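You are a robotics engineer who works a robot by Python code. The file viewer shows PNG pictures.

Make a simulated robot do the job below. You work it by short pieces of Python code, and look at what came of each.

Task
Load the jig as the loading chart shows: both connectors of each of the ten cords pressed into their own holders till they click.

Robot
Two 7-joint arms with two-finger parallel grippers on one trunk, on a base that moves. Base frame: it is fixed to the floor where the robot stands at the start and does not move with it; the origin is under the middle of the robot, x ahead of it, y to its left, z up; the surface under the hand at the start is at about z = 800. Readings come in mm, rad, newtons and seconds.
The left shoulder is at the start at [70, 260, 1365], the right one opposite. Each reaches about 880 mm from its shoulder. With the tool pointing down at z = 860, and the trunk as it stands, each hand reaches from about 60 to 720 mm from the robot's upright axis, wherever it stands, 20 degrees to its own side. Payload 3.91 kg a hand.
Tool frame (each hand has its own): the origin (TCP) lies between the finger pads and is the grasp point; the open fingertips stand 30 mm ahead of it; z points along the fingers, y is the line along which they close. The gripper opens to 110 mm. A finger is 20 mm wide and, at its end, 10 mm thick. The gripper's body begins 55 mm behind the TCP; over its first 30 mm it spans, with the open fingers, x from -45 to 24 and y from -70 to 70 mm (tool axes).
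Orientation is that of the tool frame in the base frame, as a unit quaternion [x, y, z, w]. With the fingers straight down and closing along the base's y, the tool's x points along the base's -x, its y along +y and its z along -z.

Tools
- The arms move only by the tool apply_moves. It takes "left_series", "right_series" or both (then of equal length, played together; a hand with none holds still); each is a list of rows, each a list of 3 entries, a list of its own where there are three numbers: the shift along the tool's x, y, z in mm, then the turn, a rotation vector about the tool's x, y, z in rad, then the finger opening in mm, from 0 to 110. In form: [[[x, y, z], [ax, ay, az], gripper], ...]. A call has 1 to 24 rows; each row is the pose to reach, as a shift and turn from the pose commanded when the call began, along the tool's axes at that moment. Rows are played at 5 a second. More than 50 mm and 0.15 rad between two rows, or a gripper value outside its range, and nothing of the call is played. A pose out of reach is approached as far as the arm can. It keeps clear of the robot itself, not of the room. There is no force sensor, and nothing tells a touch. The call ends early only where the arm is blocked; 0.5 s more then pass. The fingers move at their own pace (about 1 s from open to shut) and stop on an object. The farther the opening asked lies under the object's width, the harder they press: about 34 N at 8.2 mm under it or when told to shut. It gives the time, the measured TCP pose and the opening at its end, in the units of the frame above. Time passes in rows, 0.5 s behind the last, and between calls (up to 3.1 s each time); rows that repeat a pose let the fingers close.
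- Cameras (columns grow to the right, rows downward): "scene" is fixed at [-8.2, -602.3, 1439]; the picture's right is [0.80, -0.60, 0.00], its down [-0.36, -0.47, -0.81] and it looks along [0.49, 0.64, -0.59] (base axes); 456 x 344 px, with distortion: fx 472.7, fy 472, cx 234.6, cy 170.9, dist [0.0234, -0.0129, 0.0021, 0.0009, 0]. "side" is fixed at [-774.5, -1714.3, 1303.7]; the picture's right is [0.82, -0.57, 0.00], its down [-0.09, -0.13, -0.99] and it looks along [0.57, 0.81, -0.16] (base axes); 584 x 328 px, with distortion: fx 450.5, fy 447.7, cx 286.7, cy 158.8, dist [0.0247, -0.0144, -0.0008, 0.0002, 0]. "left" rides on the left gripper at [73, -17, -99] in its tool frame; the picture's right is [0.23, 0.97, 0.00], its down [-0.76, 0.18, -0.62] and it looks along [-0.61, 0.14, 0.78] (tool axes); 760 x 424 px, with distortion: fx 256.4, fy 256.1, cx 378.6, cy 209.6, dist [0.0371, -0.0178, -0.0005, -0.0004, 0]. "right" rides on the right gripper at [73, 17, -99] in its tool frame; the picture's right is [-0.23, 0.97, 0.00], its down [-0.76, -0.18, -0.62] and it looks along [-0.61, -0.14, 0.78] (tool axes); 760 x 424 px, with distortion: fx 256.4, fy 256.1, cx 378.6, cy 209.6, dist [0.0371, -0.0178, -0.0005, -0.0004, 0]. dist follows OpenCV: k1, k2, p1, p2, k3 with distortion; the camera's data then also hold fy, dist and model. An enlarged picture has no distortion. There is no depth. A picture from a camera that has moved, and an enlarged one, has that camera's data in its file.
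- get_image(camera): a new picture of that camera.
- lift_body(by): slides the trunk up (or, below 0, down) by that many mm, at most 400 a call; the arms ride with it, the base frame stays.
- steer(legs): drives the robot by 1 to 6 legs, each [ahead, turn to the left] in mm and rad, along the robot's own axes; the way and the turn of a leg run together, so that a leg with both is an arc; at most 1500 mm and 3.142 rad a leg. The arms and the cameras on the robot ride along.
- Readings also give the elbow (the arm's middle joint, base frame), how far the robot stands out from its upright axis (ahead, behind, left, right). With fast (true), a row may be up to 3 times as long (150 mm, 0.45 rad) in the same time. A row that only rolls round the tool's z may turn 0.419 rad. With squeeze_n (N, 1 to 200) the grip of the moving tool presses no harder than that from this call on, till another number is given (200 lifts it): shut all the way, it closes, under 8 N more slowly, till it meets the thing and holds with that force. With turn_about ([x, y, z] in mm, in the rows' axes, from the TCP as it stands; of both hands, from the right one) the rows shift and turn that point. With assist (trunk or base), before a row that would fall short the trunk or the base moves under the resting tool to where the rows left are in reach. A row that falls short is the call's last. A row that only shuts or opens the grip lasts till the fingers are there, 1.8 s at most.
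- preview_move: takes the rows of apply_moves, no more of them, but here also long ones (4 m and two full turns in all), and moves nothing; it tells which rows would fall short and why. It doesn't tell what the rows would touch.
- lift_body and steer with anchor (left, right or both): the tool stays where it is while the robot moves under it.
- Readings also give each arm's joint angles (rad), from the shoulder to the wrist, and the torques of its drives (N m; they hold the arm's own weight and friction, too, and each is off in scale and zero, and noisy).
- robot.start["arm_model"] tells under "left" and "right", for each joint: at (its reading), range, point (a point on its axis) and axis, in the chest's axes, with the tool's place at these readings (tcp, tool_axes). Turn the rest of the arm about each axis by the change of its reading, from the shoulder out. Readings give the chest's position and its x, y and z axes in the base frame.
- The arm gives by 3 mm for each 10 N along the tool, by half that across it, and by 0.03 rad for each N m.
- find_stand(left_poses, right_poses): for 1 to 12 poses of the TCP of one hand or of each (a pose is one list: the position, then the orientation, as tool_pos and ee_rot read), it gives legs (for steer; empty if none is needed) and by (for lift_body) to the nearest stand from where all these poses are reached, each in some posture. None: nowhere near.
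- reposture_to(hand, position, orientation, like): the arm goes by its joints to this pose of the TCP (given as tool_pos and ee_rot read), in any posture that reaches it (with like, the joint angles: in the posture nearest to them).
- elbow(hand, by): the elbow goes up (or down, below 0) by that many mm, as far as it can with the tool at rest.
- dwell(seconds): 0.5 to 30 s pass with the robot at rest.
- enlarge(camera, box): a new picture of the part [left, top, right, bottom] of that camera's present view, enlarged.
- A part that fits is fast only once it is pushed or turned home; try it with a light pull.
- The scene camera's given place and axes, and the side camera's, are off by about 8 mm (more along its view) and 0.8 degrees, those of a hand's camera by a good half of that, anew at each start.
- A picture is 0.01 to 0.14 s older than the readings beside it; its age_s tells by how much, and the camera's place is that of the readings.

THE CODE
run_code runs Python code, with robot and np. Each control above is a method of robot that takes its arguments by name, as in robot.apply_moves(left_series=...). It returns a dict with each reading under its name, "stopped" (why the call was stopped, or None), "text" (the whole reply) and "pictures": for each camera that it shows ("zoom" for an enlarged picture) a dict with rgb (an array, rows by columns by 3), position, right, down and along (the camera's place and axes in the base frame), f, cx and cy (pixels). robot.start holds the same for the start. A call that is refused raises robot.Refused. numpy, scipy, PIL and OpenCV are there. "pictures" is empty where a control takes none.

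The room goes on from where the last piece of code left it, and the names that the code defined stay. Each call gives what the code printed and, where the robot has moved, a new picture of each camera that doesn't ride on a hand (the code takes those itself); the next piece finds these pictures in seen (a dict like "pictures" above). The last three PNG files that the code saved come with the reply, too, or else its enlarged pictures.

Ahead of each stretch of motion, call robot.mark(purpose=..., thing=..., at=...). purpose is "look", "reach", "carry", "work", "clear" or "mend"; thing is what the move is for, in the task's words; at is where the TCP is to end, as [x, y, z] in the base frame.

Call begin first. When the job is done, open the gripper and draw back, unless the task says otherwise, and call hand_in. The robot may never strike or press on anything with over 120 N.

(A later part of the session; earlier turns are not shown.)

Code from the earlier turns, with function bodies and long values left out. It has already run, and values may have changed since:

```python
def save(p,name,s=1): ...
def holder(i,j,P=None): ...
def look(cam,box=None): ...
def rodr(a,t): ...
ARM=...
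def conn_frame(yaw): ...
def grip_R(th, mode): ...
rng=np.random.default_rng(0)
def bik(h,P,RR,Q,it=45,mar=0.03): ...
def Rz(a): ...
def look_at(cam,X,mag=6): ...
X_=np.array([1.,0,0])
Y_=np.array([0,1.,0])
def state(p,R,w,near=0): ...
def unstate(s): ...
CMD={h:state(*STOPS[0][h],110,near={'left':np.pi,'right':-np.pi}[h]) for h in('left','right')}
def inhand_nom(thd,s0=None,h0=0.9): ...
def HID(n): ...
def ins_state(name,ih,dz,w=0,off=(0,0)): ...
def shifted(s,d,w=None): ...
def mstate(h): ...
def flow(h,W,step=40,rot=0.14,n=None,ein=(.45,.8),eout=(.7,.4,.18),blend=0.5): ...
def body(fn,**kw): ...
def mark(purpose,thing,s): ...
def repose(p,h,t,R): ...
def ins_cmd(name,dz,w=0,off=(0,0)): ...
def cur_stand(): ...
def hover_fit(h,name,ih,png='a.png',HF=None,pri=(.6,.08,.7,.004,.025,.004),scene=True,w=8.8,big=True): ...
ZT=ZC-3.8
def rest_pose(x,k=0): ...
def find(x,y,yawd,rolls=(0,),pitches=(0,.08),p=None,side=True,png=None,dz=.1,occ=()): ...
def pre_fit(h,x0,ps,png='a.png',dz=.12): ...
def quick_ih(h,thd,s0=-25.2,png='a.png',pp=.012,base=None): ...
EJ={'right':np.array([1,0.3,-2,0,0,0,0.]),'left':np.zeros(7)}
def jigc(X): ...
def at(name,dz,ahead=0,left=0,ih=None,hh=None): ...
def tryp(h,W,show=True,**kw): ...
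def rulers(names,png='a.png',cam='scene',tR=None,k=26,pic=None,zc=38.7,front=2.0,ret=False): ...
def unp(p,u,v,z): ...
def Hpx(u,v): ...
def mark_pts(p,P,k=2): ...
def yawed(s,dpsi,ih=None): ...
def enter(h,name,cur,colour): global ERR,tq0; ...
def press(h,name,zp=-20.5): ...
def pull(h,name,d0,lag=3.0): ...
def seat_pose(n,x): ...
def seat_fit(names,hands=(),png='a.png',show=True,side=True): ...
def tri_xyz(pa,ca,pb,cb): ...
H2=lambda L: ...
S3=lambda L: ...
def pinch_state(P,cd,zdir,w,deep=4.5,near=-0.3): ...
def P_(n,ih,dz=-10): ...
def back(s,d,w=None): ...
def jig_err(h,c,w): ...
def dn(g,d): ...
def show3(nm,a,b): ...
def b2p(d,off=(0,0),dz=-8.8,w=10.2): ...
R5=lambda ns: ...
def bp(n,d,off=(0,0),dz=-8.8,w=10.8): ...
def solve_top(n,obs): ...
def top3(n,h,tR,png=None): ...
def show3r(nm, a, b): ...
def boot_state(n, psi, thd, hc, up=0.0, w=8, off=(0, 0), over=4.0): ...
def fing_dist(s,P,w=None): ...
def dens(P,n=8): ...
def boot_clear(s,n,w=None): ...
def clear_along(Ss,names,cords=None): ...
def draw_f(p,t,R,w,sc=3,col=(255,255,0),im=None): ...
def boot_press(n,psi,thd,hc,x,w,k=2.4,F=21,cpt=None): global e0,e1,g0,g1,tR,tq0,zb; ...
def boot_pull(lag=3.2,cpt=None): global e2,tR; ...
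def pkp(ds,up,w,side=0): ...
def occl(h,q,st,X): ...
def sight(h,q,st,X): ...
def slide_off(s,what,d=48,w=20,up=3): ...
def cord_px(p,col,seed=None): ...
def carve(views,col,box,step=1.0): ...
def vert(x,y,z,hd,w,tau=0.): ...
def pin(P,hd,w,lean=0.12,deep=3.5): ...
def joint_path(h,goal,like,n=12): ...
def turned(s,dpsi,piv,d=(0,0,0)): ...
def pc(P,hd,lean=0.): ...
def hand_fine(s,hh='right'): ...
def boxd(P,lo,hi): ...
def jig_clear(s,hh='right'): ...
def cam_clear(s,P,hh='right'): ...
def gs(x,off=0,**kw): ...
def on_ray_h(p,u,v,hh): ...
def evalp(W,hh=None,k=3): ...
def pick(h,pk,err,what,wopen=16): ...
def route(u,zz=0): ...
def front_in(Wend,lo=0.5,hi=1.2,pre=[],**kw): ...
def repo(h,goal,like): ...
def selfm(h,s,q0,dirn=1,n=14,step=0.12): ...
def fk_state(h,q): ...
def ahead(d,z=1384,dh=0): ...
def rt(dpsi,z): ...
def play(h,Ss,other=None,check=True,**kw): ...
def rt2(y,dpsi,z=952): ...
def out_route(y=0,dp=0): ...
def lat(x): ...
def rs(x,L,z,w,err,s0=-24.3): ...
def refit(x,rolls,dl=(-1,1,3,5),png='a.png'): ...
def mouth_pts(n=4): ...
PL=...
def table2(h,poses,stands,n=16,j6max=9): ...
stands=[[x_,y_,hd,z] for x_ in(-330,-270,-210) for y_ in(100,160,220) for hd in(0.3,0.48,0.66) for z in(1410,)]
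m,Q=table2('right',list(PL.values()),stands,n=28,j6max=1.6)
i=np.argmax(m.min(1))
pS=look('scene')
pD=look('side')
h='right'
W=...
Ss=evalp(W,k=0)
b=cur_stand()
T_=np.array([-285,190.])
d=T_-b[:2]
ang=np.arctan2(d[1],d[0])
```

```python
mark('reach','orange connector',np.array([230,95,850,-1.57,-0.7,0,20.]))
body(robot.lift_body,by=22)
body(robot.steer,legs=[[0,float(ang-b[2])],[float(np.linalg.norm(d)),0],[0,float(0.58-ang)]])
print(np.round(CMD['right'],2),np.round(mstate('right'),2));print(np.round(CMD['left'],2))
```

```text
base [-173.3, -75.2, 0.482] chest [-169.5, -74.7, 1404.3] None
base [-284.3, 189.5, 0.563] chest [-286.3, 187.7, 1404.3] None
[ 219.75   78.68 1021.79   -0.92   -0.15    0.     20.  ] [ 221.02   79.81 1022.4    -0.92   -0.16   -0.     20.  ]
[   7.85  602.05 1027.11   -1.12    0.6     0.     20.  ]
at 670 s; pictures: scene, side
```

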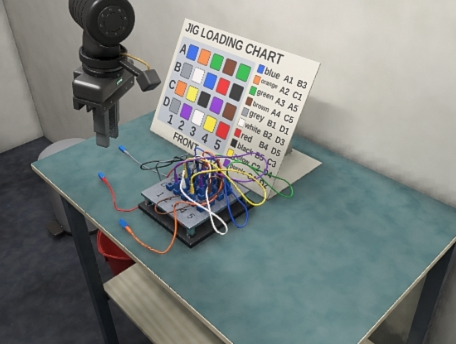

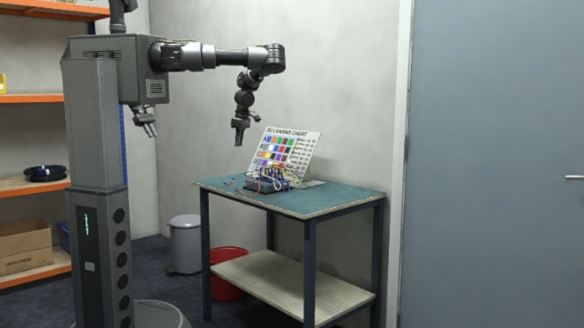

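```python
save(look('right'),'a.png',2)
try: e,tR=jig_err(h,holder(2.5,1.5),20)
except Exception as ex: print(ex)
x,ps=find(229.5,126.3,89.6,rolls=(-0.66,),png='b.png')
xb,_=find(229.5,126.3,89.6,rolls=(0.91,))
```

```text
jig fit [41] 0.33 err [0.8  0.08 1.31] [-0.0014, -0.0041, -0.0042]
conn [229.45 126.29] yaw 89.7 dz -0.0 pitch 0.2 roll -38.0 [137, 122] 0.39
conn [229.73 125.39] yaw 89.2 dz 0.0 pitch -0.7 roll 47.3 [132, 114] 0.93
at 670 s; pictures: a.png, b.png
```

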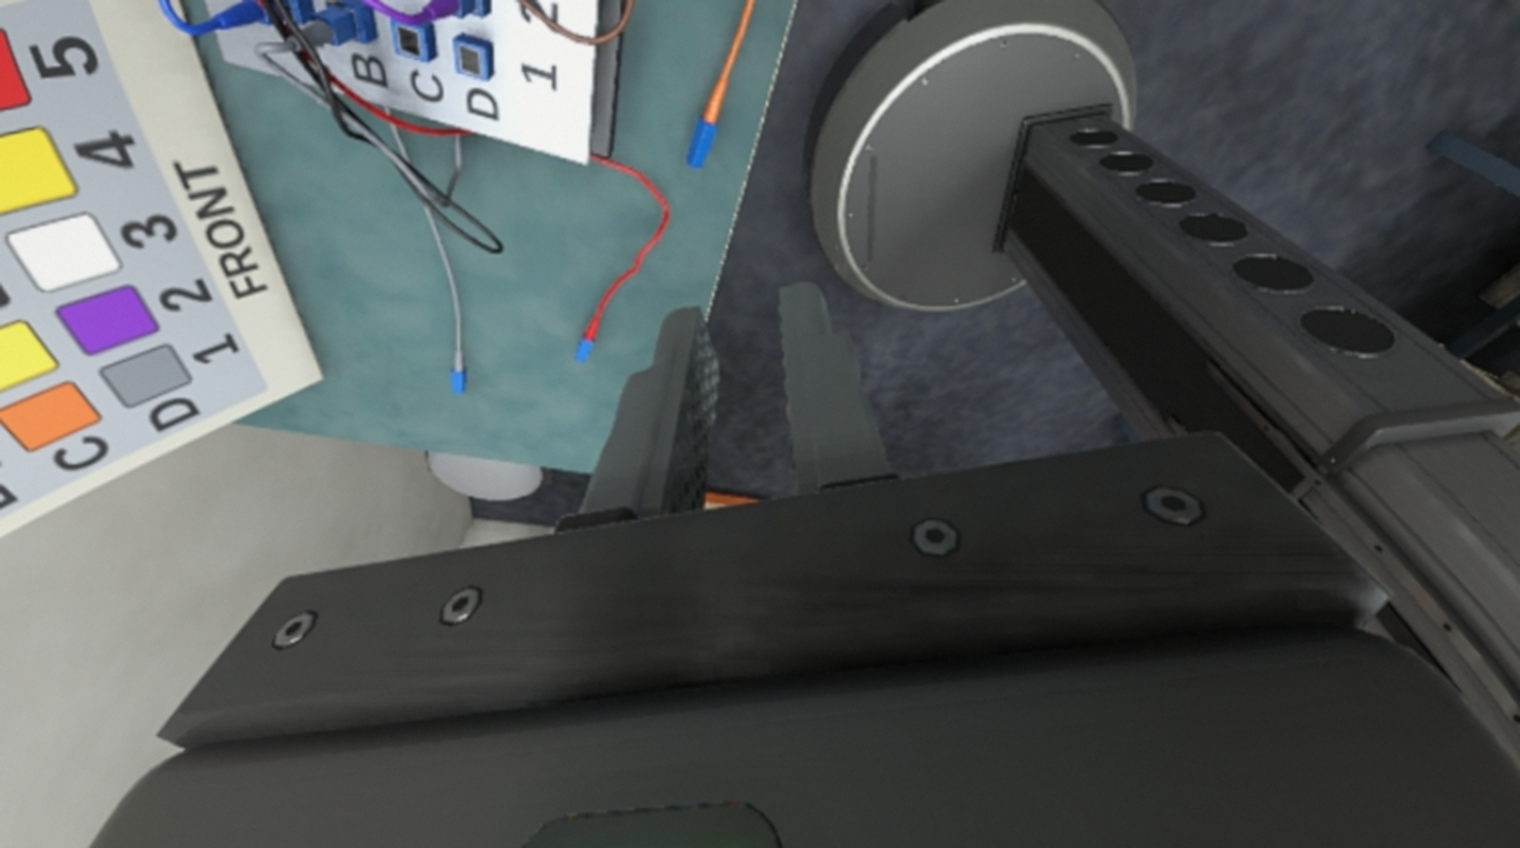

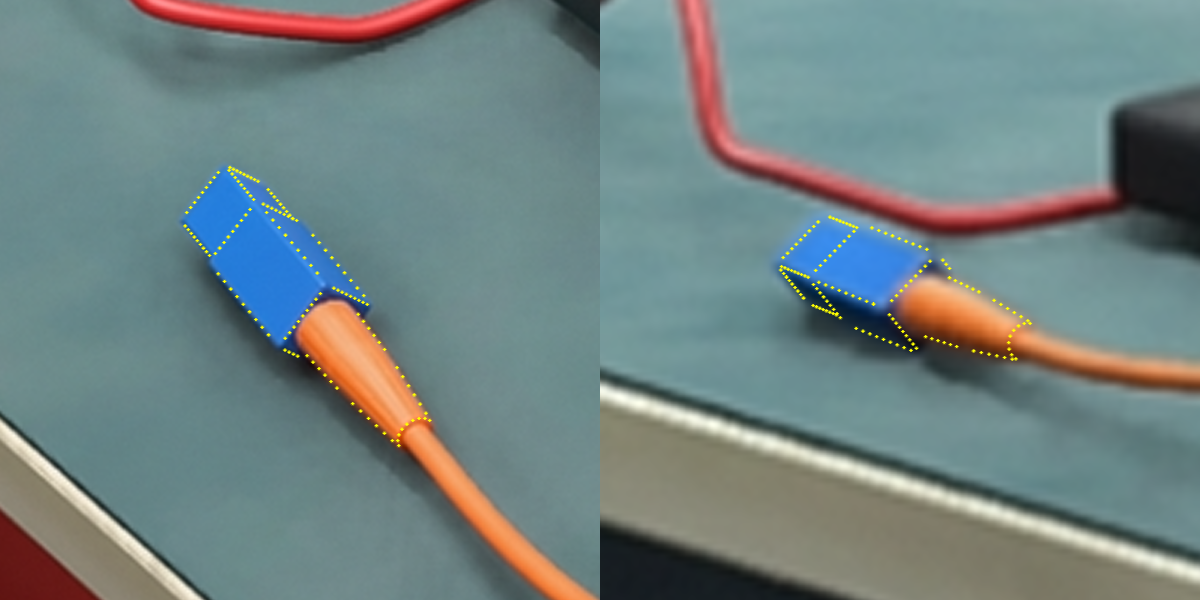

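```python
def rsr(x,L,z,w,phi,err=np.zeros(7),s0=-25.6,thd=50):
    # hand rolled by phi about the connector's axis; (L,z): where the point of the pads' mid-plane 3.2 mm over the finger corner lies
    o,C=rest_pose(x);c=o+C@[s0,0,0];c[2]=ZT+z;c=c+L*lat(x);Cg=conn_frame(x[2])@rodr(Y_,x[4])@rodr(X_,np.radians(phi));R=Cg@grip_R(np.radians(thd),-1)
    s=state(c+Cg@[0,0,-3.2]-R@[10,0,30],R,w,CMD[h][3]);s[:6]-=err[:6];return s
for phi,z in((-13,7.5),(-7,5),(0,3.8)): s=rsr(x,0,z,14,phi);print(phi,np.round(s,2),jig_clear(s))
pre=rsr(x,0,27,20,-13,e)
W=[np.array([226,92,930,-1.35,-0.5,0.05,20.]),shifted(pre,[0,0,25]),pre]
Ss=evalp(W,k=4)
```

```text
-13 [228.62 108.36 810.33  -1.58  -0.69   0.23  14.  ] [[31, 55, 44], [88, 128, 34]]
-7 [228.95 108.36 807.89  -1.58  -0.69   0.12  14.  ] [[20, 47, 49], [84, 120, 36]]
0 [229.35 108.36 806.71  -1.58  -0.69   0.    14.  ] [[9, 34, 57], [77, 112, 35]]
10 ok q3 max -2.06 j5 min -1.03 j6 min -0.18 j2 min 1.09 end [ 0.8   1.09 -2.09  1.72  0.32 -0.16  0.68]
[[ 1.61  1.15 -2.06  2.17 -1.03 -0.13  0.9 ]
 [ 1.24  1.25 -2.07  1.99 -0.4  -0.13  0.8 ]
 [ 0.81  1.1  -2.09  1.74  0.31 -0.17  0.68]]
dq [0.15 0.06 0.01 0.07 0.27 0.03 0.06] chart 232 jig [[48, 56, 62], [89, 122, 53]]
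at 670 s; pictures: scene, side
```

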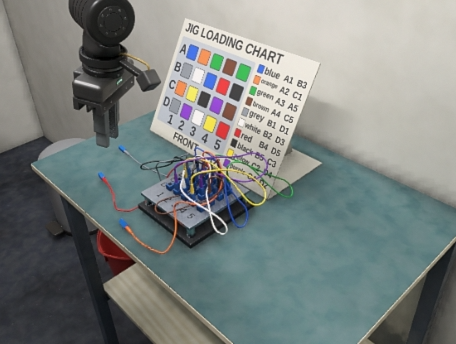

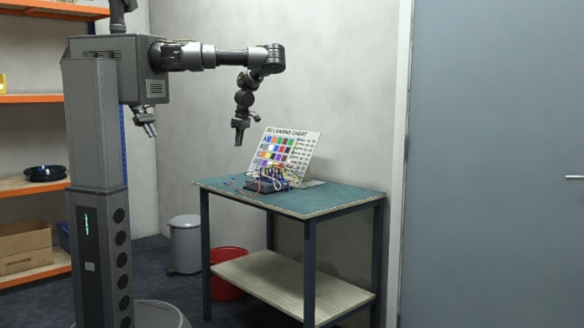

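```python
mark('reach','orange connector',rsr(x,0,5,14,-5))
Ss=flow(h,W[:2]+[rsr(x,0,20,15,-13,e)])
play(h,Ss)
ps=None
x_,err=pre_fit(h,x,ps,dz=0.15)
save(look_at('scene',[260,80,830],3),'b.png',2);save(look_at('side',[260,80,840],5),'c.png',2)
```

```text
t=672.2 right tip [227.71 108.79 821.94] err [-0.1   0.51  0.42] [-0.0046, -0.0032, -0.0107] w 15.1 q [ 0.78  1.08 -2.07  1.7   0.32 -0.14  0.69] chest 1403.6
conn [230.05 125.9 ] yaw 89.3 dz 0.0 pitch 0.7 roll -39.1 tool corr [-0.05  0.03 -0.46] [121] 0.26
err [-0.15  0.55 -0.04] [-0.0046, -0.0032, -0.0107]
at 672 s; pictures: scene, side, a.png, b.png, c.png
```

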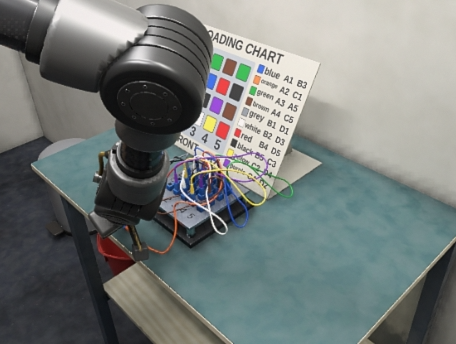

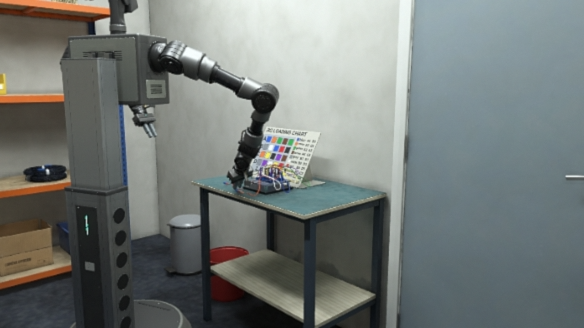

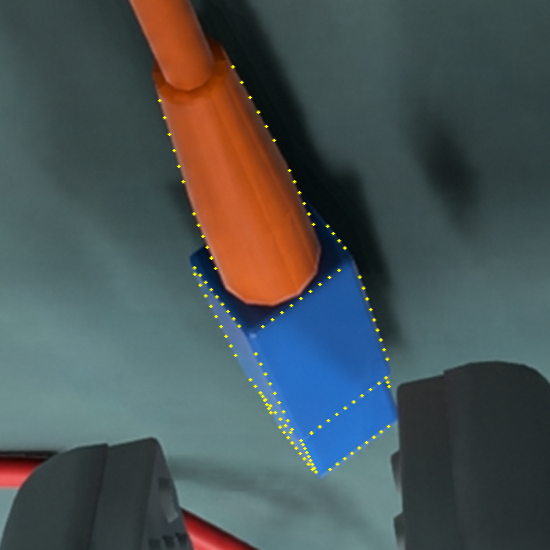

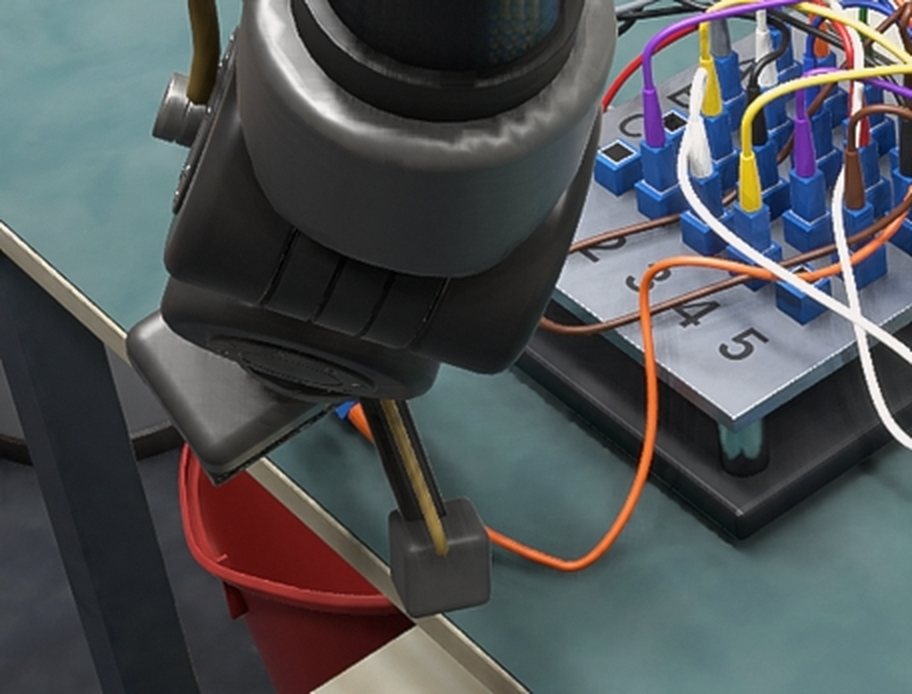

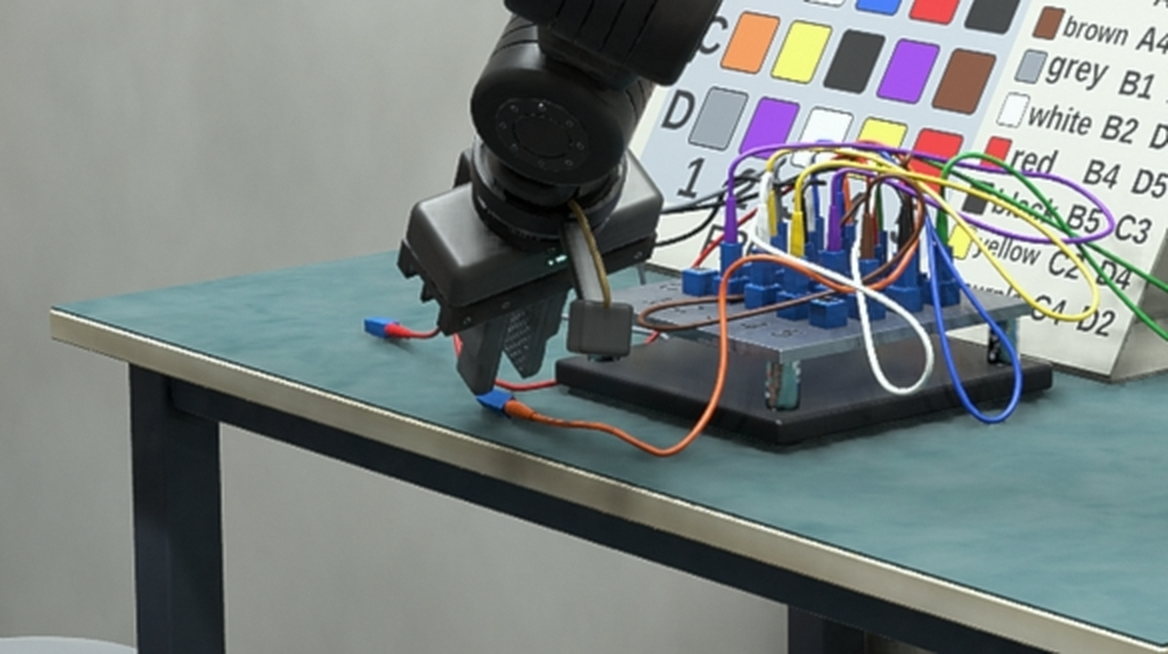

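```python
x=x_;GW=8.8
seq_=[(0.8,13,15,-14),(0.5,9.3,15,-14),(0.4,7.8,15,-14),(0.4,7.8,0,-14),(-0.2,7.1,0,-13),(-1.0,6.1,0,-10),(-1.9,5.1,0,-7),(-2.8,4.3,0,-4.5),(-3.3,4.0,0,-3)]
play(h,[rsr(x,L,z,w,phi,err) for L,z,w,phi in seq_],check=False,squeeze_n=4)
pz=look_at(h,rest_pose(x)[0]+rest_pose(x)[1]@[-24,0,0],5);save(pz,'b.png',1.6)
IH=quick_ih(h,50,s0=-25.6,png='a.png',base=inhand_nom(50,-25.6,1.5))
```

```text
t=675.2 right tip [232.01 110.27 808.79] err [-1.1   2.85  1.91] [-0.0044, -0.0048, -0.0065] w 8.6 q [ 0.82  1.05 -2.05  1.6   0.17  0.02  0.86] chest 1402.8
in hand [67] 0.29 slant 50.51 deg, finger corner s -25.59 h 3.00, nose y 0.02, yaw -0.17 roll -0.03
at 675 s; pictures: scene, side, b.png, a.png
```

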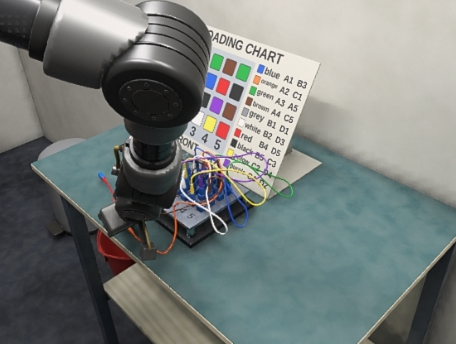

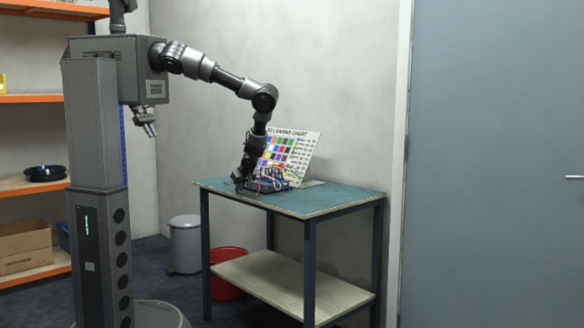

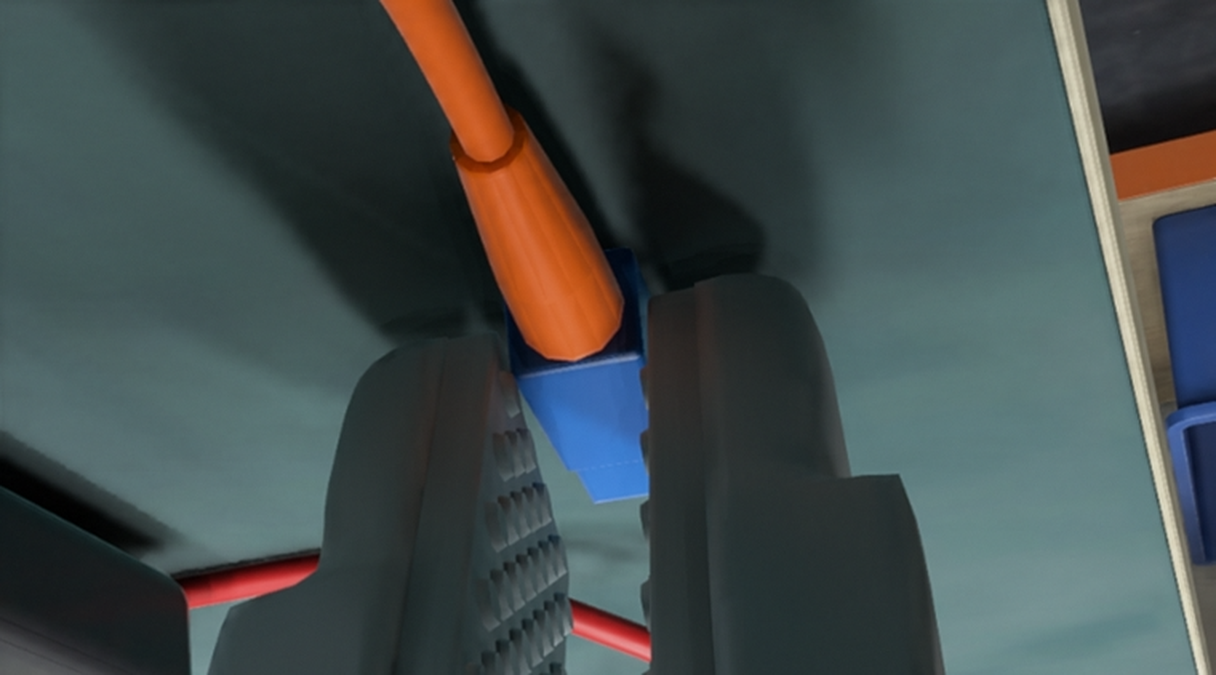

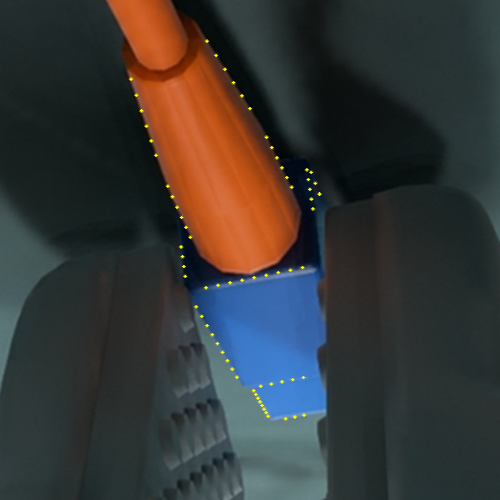

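```python
import inspect
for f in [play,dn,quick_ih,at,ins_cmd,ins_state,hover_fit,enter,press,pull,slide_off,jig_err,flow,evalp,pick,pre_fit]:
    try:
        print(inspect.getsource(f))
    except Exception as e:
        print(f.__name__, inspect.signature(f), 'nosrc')
print(h,CMD[h],mstate(h),IH,EJ,GW)
```

```text
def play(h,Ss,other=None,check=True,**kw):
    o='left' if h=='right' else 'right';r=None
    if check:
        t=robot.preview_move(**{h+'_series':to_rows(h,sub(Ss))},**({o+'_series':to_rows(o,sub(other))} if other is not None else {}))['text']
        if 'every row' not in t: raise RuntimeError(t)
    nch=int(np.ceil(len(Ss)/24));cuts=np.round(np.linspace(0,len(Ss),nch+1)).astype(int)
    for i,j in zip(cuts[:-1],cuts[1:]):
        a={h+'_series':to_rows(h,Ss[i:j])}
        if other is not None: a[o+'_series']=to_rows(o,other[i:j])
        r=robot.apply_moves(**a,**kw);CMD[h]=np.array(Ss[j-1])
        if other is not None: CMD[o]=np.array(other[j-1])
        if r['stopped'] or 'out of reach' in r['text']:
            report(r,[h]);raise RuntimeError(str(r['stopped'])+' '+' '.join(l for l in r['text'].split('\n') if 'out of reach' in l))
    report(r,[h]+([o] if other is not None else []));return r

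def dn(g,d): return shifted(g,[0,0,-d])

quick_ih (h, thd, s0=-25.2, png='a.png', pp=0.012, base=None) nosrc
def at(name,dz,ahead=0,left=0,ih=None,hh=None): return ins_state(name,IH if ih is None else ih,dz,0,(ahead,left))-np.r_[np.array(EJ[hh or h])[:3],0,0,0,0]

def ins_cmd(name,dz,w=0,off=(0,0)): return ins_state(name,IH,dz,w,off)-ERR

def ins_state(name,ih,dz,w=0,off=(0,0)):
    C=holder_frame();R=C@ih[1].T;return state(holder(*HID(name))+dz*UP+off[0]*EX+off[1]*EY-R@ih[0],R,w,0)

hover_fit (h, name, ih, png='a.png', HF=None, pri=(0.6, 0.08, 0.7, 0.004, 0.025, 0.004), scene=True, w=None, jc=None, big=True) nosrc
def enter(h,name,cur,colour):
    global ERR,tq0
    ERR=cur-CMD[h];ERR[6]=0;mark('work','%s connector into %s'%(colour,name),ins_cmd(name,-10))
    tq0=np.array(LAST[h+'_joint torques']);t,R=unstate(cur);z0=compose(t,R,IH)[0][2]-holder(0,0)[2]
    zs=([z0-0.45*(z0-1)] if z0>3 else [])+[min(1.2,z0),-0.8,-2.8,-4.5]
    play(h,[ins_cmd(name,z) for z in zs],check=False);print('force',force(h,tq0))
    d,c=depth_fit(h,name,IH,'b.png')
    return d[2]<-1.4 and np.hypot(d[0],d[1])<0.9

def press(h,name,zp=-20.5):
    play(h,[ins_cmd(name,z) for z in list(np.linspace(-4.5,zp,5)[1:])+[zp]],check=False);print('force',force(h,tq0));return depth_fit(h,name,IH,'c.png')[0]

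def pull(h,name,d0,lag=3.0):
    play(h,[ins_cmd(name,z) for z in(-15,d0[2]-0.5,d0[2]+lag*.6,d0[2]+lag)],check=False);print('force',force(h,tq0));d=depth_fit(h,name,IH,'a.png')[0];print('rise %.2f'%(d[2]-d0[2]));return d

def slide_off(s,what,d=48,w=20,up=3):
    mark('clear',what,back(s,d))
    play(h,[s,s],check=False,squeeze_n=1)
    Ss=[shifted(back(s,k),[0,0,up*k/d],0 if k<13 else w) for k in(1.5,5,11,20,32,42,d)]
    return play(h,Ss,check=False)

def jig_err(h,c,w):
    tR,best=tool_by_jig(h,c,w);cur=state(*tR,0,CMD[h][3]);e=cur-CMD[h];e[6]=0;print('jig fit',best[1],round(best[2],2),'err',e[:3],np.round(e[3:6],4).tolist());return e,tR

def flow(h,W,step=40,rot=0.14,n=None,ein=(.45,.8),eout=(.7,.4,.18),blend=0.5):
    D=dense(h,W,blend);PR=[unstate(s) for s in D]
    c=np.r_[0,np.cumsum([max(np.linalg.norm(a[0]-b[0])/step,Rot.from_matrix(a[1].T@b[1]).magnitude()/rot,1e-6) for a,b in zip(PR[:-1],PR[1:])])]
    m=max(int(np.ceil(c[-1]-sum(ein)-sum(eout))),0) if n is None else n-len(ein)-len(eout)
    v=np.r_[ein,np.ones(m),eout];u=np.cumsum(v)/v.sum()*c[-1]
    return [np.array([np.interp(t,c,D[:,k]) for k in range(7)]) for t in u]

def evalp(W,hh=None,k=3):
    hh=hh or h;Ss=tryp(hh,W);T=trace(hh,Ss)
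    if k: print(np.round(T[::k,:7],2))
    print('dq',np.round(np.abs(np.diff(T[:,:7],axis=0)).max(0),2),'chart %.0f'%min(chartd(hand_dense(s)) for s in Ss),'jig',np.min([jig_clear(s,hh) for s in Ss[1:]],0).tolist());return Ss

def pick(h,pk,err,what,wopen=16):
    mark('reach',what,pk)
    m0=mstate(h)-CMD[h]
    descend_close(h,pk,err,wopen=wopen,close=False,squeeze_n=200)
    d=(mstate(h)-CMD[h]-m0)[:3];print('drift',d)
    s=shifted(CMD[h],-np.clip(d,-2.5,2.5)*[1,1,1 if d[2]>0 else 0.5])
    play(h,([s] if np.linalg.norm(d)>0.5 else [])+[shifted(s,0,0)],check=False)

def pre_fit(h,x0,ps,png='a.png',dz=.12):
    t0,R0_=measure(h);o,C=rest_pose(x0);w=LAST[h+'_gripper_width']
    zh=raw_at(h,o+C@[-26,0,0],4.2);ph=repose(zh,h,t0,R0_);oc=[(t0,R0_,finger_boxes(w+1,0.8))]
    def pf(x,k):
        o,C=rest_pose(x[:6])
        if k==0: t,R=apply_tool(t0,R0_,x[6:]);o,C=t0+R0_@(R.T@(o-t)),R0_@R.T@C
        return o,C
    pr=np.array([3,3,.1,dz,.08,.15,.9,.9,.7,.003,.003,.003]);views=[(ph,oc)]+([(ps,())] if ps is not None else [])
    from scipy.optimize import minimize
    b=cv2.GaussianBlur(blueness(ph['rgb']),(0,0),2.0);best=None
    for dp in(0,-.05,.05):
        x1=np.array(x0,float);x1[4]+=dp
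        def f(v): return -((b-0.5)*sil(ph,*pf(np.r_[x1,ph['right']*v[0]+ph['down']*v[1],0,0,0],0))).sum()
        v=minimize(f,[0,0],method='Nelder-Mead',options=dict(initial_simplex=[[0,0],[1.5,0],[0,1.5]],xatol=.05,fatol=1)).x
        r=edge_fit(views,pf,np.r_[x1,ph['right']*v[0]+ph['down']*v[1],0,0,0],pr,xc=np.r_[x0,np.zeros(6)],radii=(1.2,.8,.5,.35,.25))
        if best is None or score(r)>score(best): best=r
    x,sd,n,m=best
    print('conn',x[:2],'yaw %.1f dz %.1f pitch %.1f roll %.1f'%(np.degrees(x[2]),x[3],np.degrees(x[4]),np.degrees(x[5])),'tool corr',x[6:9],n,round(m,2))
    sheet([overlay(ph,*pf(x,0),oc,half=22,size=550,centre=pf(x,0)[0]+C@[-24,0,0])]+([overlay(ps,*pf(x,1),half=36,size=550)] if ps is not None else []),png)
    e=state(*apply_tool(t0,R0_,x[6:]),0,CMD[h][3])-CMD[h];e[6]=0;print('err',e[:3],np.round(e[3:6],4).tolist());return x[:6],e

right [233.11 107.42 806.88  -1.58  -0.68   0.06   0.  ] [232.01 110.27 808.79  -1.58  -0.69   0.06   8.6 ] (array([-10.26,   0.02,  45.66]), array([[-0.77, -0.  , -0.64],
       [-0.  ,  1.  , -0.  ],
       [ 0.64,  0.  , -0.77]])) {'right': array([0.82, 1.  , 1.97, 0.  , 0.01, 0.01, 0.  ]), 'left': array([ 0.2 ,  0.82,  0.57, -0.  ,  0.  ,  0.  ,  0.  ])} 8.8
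at 675 s; pictures: none, as the robot has not moved
```

```python
s=CMD[h].copy()
mark('reach','orange connector',dn(s,2.8))
play(h,[dn(s,d) for d in(.8,2,2.6,2.8)],check=False,squeeze_n=1)
IH=quick_ih(h,50,s0=-25.6,base=inhand_nom(50,-25.6,0.8))
```

```text
t=676.2 right tip [232.4  108.5  805.64] err [-0.71  1.08  1.55] [-0.0037, -0.007, -0.0043] w 8.8 q [ 0.83  1.04 -2.09  1.58  0.2   0.02  0.86] chest 1404.9
in hand [51] 0.26 slant 50.66 deg, finger corner s -25.93 h 0.21, nose y 0.00, yaw -0.06 roll 0.01
at 676 s; pictures: scene, side, a.png
```

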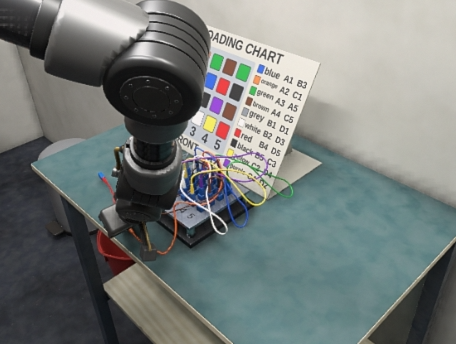

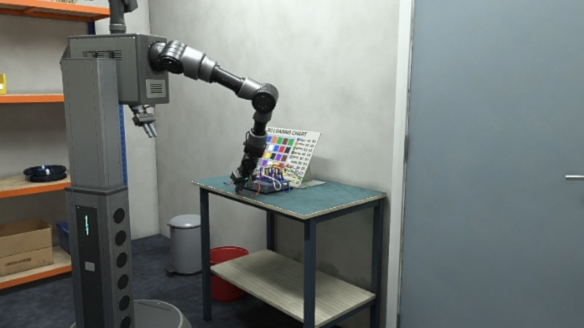

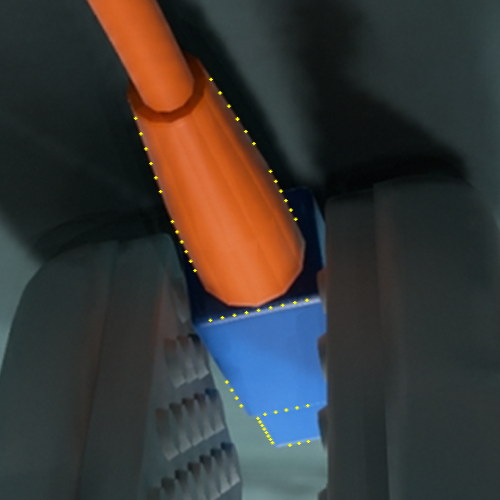

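```python
EJ['right']=np.array([0.8,0.1,1.3,0,0,0,0])
print(at('C1',42),at('C1',6),at('C1',-10))
ps=robot.enlarge(camera='scene',box=[80,130,300,296])['pictures']['zoom']
ph=robot.get_image(camera='right')['pictures']['right']
save(ps,'a.png');save(ph,'b.png')
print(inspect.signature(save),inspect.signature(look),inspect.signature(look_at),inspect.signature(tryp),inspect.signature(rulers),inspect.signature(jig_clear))
```

```text
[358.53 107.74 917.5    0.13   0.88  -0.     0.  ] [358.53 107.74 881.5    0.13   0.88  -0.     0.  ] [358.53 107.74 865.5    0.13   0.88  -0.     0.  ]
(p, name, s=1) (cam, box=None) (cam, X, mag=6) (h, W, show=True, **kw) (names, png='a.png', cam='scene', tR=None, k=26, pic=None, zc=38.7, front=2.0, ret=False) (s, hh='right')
at 676 s; pictures: a.png, b.png
```

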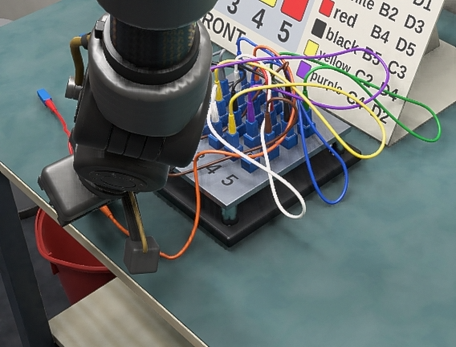

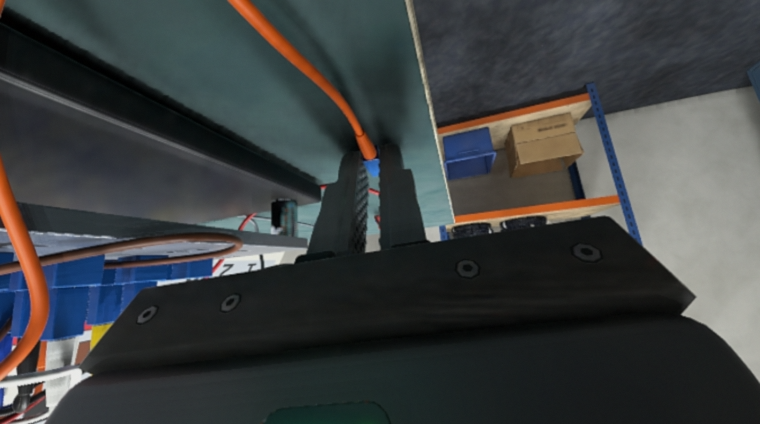

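```python
s=CMD[h].copy();s[6]=0
tg=at('C1',42,ahead=-3)
W=[shifted(s,[-1,0,30]),np.array([240,100,885,-1.15,-0.3,0.03,0]),np.array([285,98,925,-0.3,0.55,0,0]),tg]
Ss=evalp(W,k=2)
print(len(Ss))
```

```text
20 ok q3 max -2.09 j5 min -1.18 j6 min -1.31 j2 min 0.49 end [ 1.31  0.79 -2.57  1.91  0.3  -1.3  -0.86]
[[ 0.87  1.07 -2.09  1.64  0.15 -0.01  0.85]
 [ 1.11  1.1  -2.14  1.76 -0.19 -0.06  0.81]
 [ 1.28  1.04 -2.18  1.81 -0.48 -0.13  0.79]
 [ 1.39  0.93 -2.22  1.84 -0.7  -0.22  0.78]
 [ 1.45  0.81 -2.26  1.88 -0.86 -0.34  0.78]
 [ 1.48  0.69 -2.32  1.93 -0.99 -0.5   0.81]
 [ 1.48  0.58 -2.38  1.96 -1.1  -0.69  0.84]
 [ 1.45  0.5  -2.46  1.98 -1.18 -0.92  0.84]
 [ 1.43  0.51 -2.57  1.93 -1.02 -1.17  0.61]
 [ 1.36  0.76 -2.57  1.92 -0.02 -1.31 -0.55]]
dq [0.12 0.15 0.06 0.08 0.67 0.13 0.73] chart 172 jig [[53, 33, 95], [75, 83, 83]]
20
at 676 s; pictures: scene, side
```

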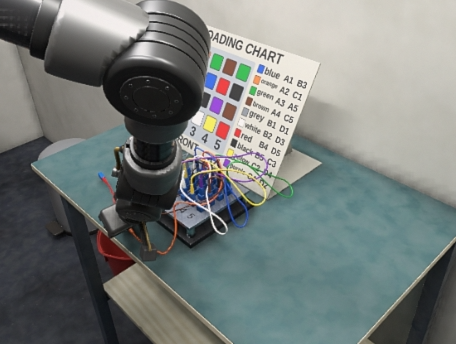

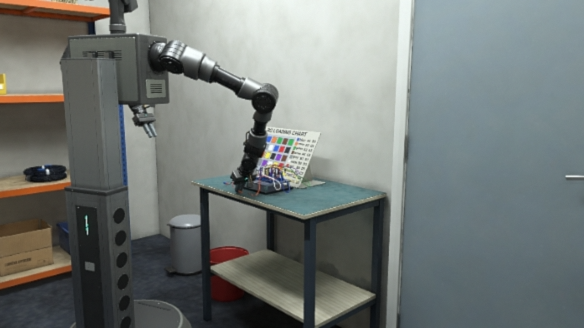

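```python
for a,b in [((-1.3,-0.1),(-0.55,0.7)),((-0.8,-0.5),(-0.0,0.2)),((-0.6,-0.55),(0.2,0.1))]:
    W=[shifted(s,[-1,0,30]),np.array([240,100,885,*a,0.03,0]),np.array([285,98,925,*b,0,0]),tg]
    print(a,b);Ss=evalp(W,k=3)
```

```text
(-1.3, -0.1) (-0.55, 0.7)
20 R19:j3 q3 max -2.09 j5 min -1.43 j6 min -1.32 j2 min 0.32 end [ 1.31  0.79 -2.57  1.91  0.3  -1.3  -0.86]
[[ 0.88  1.07 -2.09  1.65  0.15 -0.02  0.85]
 [ 1.21  1.04 -2.14  1.85 -0.44 -0.26  0.98]
 [ 1.39  0.82 -2.2   1.87 -0.89 -0.37  1.13]
 [ 1.44  0.57 -2.29  1.87 -1.18 -0.48  1.22]
 [ 1.42  0.38 -2.41  1.89 -1.38 -0.68  1.29]
 [ 1.38  0.34 -2.57  1.89 -1.38 -1.01  1.15]
 [ 1.35  0.75 -2.57  1.92 -0.02 -1.32 -0.54]]
dq [0.12 0.2  0.05 0.1  0.85 0.16 0.94] chart 172 jig [[55, 36, 97], [81, 103, 88]]
(-0.8, -0.5) (-0.0, 0.2)
21 ok q3 max -2.10 j5 min -0.75 j6 min -1.30 j2 min 0.69 end [ 1.31  0.79 -2.57  1.91  0.3  -1.3  -0.86]
[[ 0.88  1.07 -2.1   1.63  0.15  0.01  0.84]
 [ 1.15  1.08 -2.18  1.66 -0.2   0.17  0.64]
 [ 1.36  0.98 -2.28  1.66 -0.49  0.2   0.43]
 [ 1.51  0.86 -2.37  1.75 -0.67  0.02  0.27]
 [ 1.58  0.78 -2.43  1.89 -0.75 -0.32  0.17]
 [ 1.55  0.73 -2.5   1.99 -0.71 -0.8   0.07]
 [ 1.42  0.72 -2.57  1.94 -0.31 -1.24 -0.28]]
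dq [0.09 0.05 0.04 0.05 0.37 0.17 0.36] chart 172 jig [[46, 23, 87], [57, 41, 72]]
(-0.6, -0.55) (0.2, 0.1)
22 ok q3 max -2.10 j5 min -0.67 j6 min -1.30 j2 min 0.75 end [ 1.31  0.79 -2.57  1.91  0.3  -1.3  -0.86]
[[ 0.88  1.07 -2.1   1.63  0.15  0.02  0.84]
 [ 1.12  1.07 -2.19  1.62 -0.16  0.24  0.62]
 [ 1.34  0.96 -2.31  1.57 -0.43  0.36  0.36]
 [ 1.5   0.83 -2.42  1.63 -0.6   0.25  0.14]
 [ 1.61  0.76 -2.5   1.79 -0.67 -0.07 -0.01]
 [ 1.62  0.76 -2.56  1.96 -0.61 -0.56 -0.13]
 [ 1.47  0.75 -2.57  1.97 -0.37 -1.12 -0.27]
 [ 1.31  0.79 -2.57  1.91  0.3  -1.3  -0.86]]
dq [0.09 0.04 0.04 0.06 0.27 0.19 0.25] chart 172 jig [[43, 19, 84], [48, 26, 68]]
at 676 s; pictures: scene, side
```

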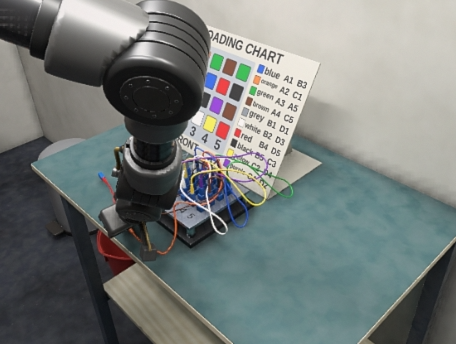

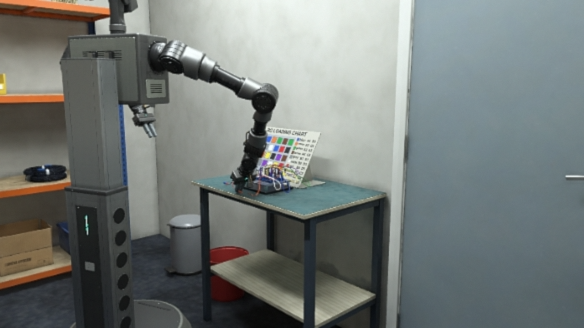

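```python
print([j['range'] for j in robot.start['arm_model']['right']['joints']] if 'joints' in robot.start['arm_model']['right'] else robot.start['arm_model']['right'].keys())
W=[shifted(s,[-2,0,35]),np.array([232,100,892,-0.92,-0.38,0.03,0]),np.array([275,98,928,-0.05,0.3,0,0]),tg]
Ss=evalp(W,k=3)
Ss2=evalp(W+[at('C1',10),at('C1',-21)],k=0)
```

```text
dict_keys(['at', 'range', 'point', 'axis', 'slides', 'tcp', 'tool_axes'])
20 ok q3 max -2.09 j5 min -0.86 j6 min -1.30 j2 min 0.69 end [ 1.31  0.79 -2.57  1.91  0.3  -1.3  -0.86]
[[ 0.87  1.07 -2.09  1.64  0.16 -0.    0.85]
 [ 1.18  1.09 -2.17  1.75 -0.28  0.04  0.69]
 [ 1.39  0.98 -2.24  1.79 -0.59 -0.02  0.54]
 [ 1.5   0.85 -2.31  1.88 -0.78 -0.22  0.42]
 [ 1.54  0.76 -2.38  1.98 -0.86 -0.55  0.31]
 [ 1.48  0.71 -2.46  2.01 -0.79 -1.    0.16]
 [ 1.36  0.77 -2.57  1.93  0.04 -1.29 -0.62]]
dq [0.11 0.07 0.05 0.06 0.43 0.16 0.44] chart 172 jig [[53, 33, 94], [72, 68, 80]]
22 ok q3 max -2.09 j5 min -0.86 j6 min -1.28 j2 min 0.67 end [ 1.16  0.7  -2.55  1.7   0.31 -1.23 -0.8 ]
dq [0.16 0.1  0.09 0.09 0.84 0.15 0.82] chart 138 jig [[38, 33, 74], [72, 69, 79]]
at 676 s; pictures: scene, side
```

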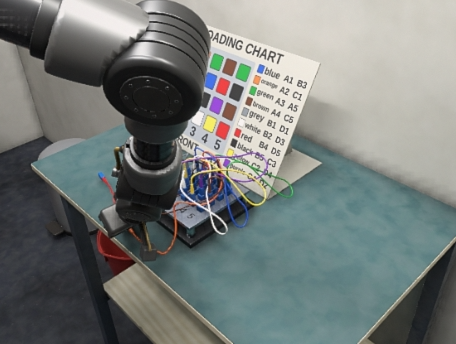

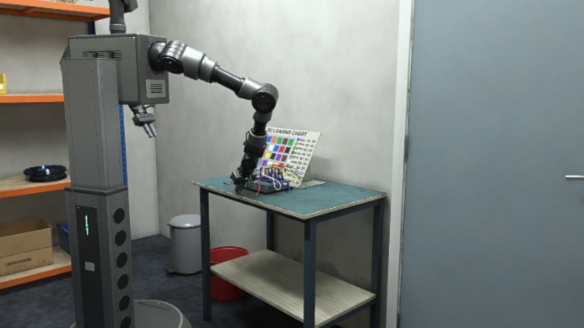

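```python
mark('carry','orange connector to C1',tg)
play(h,[s],check=False,squeeze_n=200)
Ss=flow(h,W)
play(h,Ss,check=False)
ps=robot.enlarge(camera='scene',box=[110,110,300,253])['pictures']['zoom']
ph=robot.get_image(camera='right')['pictures']['right']
save(ps,'a.png');save(ph,'b.png')
```

```text
t=676.7 right tip [231.58 109.1  806.59] err [-1.53  1.68  2.51] [-0.0012, -0.0022, -0.0084] w 7.8 q [ 0.83  1.04 -2.09  1.58  0.19  0.02  0.87] chest 1404.8
t=681.4 right tip [356.5  110.2  918.57] err [0.95 2.85 1.07] [0.0025, -0.0035, 0.0005] w 7.6 q [ 1.31  0.79 -2.57  1.91  0.27 -1.29 -0.84] chest 1406.4
at 681 s; pictures: scene, side, a.png, b.png
```

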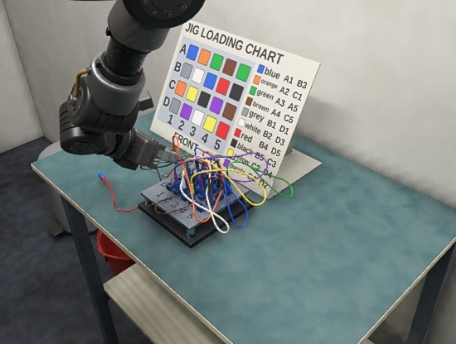

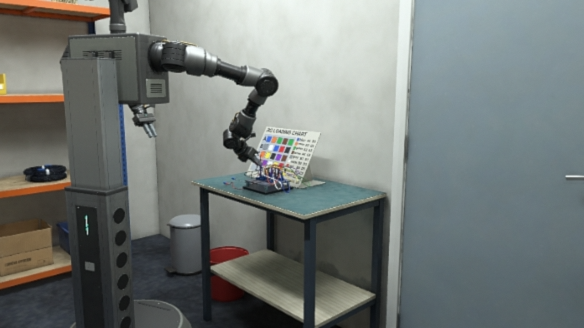

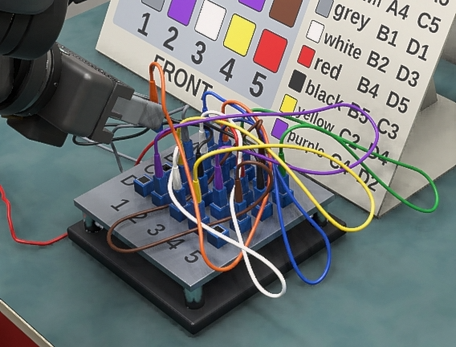

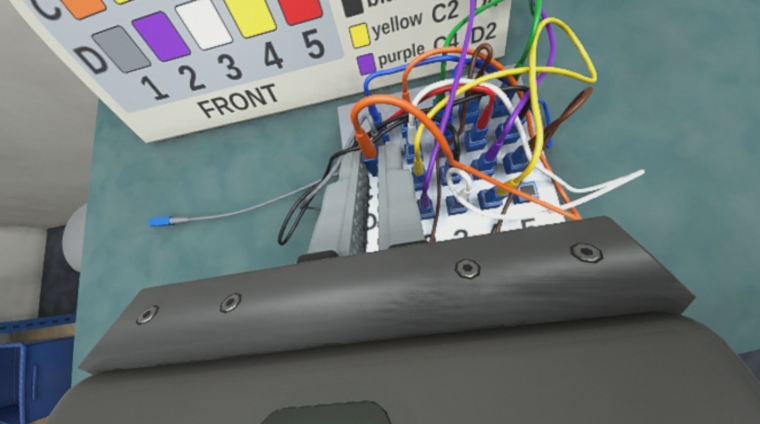

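```python
e,tR=jig_err(h,holder(*HID('C2')),60)
IH=quick_ih(h,50,s0=-25.9,png='c.png')
p1=look_at('scene',holder(*HID('C1'))+[0,0,25],6)
p2=look('right',[300,70,500,270])
save(p1,'a.png');save(p2,'b.png')
```

```text
jig fit [42] 0.22 err [0.07 0.69 0.56] [0.0019, -0.0049, 0.0007]
in hand [54] 0.28 slant 50.94 deg, finger corner s -26.14 h 0.32, nose y -0.06, yaw -0.20 roll 0.01
at 681 s; pictures: c.png, a.png, b.png
```

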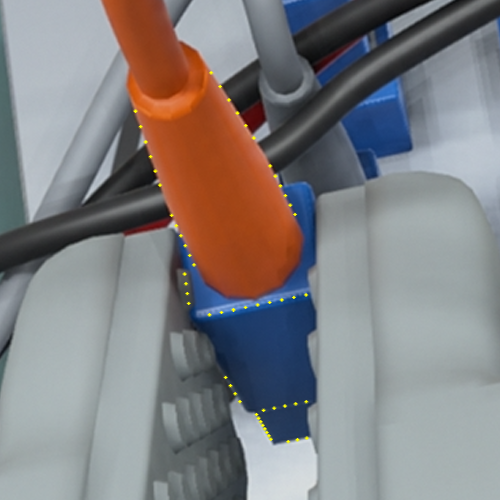

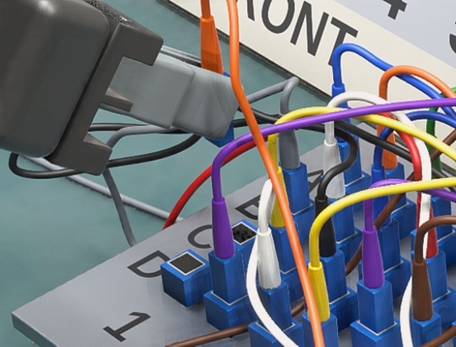

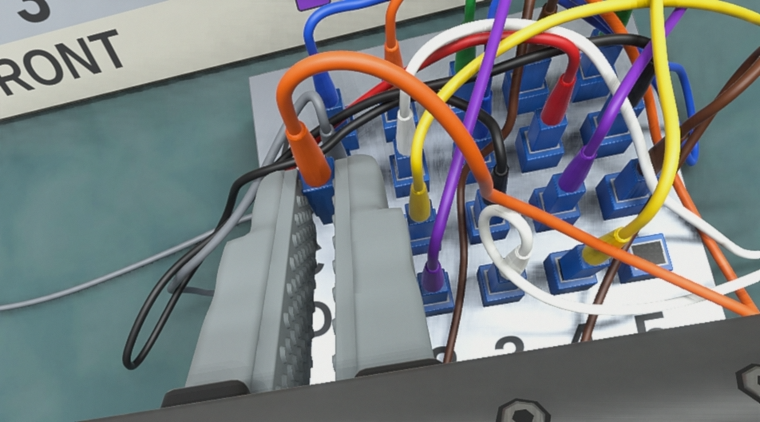

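```python
print(p1.keys())
def proj(p,X):
    d=np.asarray(X,float)-p['position'];z=d@p['along'];return np.stack([p['cx']+p['f']*(d@p['right'])/z,p['cy']+p['f']*(d@p['down'])/z],-1)
```

```text
dict_keys(['position', 'right', 'down', 'along', 'f', 'cx', 'cy', 'age_s', 'rgb'])
at 681 s; pictures: none, as the robot has not moved
```

```python
from PIL import Image,ImageDraw
p2r=repose(p2,h,*tR)
def rays(pa,pts,pb,zs,png,sc=2):
    im=Image.fromarray(pb['rgb']).resize((pb['rgb'].shape[1]*sc,pb['rgb'].shape[0]*sc),Image.LANCZOS);d=ImageDraw.Draw(im)
    cols=['lime','magenta','cyan','yellow','white','orange']
    for k,(u,v) in enumerate(pts):
        P=[unp(pa,u,v,z) for z in zs];q=proj(pb,np.array(P))*sc
        for z,a in zip(zs,q):
            d.ellipse([a[0]-2,a[1]-2,a[0]+2,a[1]+2],fill=cols[k%6]);d.text((a[0]+3,a[1]-5),str(z),fill=cols[k%6])
        print((u,v),cols[k%6],[np.round(jigc(x),1).tolist() for x in P[::2]])
    im.save(png)
rays(p2r,[(260,173),(345,137),(400,108)],p1,[870,880,890,900,910,920],'a.png')
p3=look('right',[330,120,410,200]);save(p3,'b.png')
```

```text
(260, 173) lime [[[0.8, -0.2, 11.4]], [[1.2, -0.0, 31.4]], [[1.7, 0.2, 51.4]]]
(345, 137) magenta [[[0.5, 1.1, 11.4]], [[1.0, 1.2, 31.4]], [[1.4, 1.3, 51.4]]]
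(400, 108) cyan [[[0.3, 2.0, 11.4]], [[0.7, 2.0, 31.4]], [[1.2, 1.9, 51.4]]]
at 681 s; pictures: a.png, b.png
```

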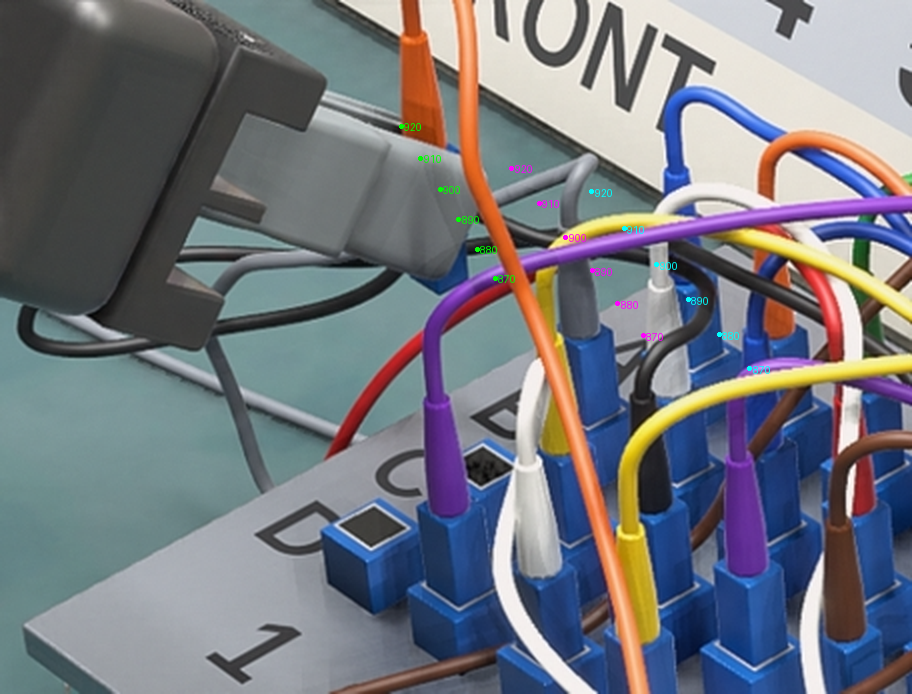

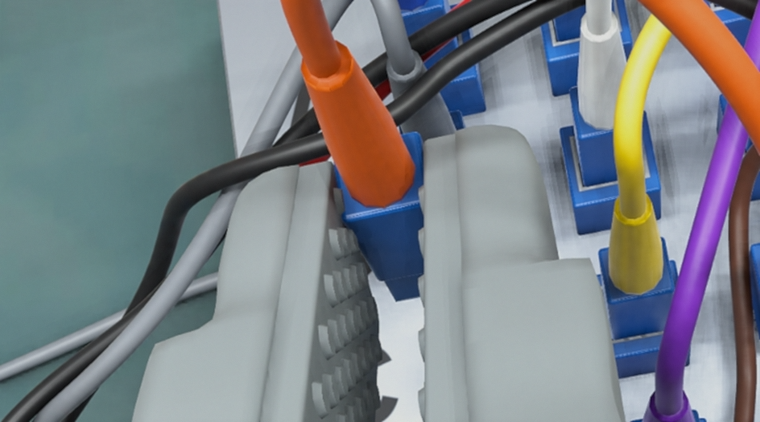

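```python
EJ[h]=e
tg=at('C1',6,left=0.8)
mark('carry','orange connector to C1',tg)
play(h,flow(h,[at('C1',26,left=1.5),tg],step=20),check=False)
IH,cur=hover_fit(h,'C1',IH)
save(look('right',[300,90,480,270]),'b.png')
```

```text
t=682.9 right tip [360.11 109.26 881.69] err [ 1.02  1.34 -0.74] [0.002, -0.0079, 0.0021] w 7.6 q [ 1.19  0.78 -2.48  1.8   0.35 -1.24 -0.93] chest 1403.8
Traceback (most recent call last):
  File "code451", line 5, in <module>
    IH,cur=hover_fit(h,'C1',IH)
           ~~~~~~~~~^^^^^^^^^^^
  File "code24", line 3, in raw_at
    p=look(cam);u,v=proj(p,X)[0];W,H=SIZE[cam];w,h=W/mag,H/mag
                ^^^
TypeError: cannot unpack non-iterable numpy.float64 object
at 683 s; pictures: scene, side
```

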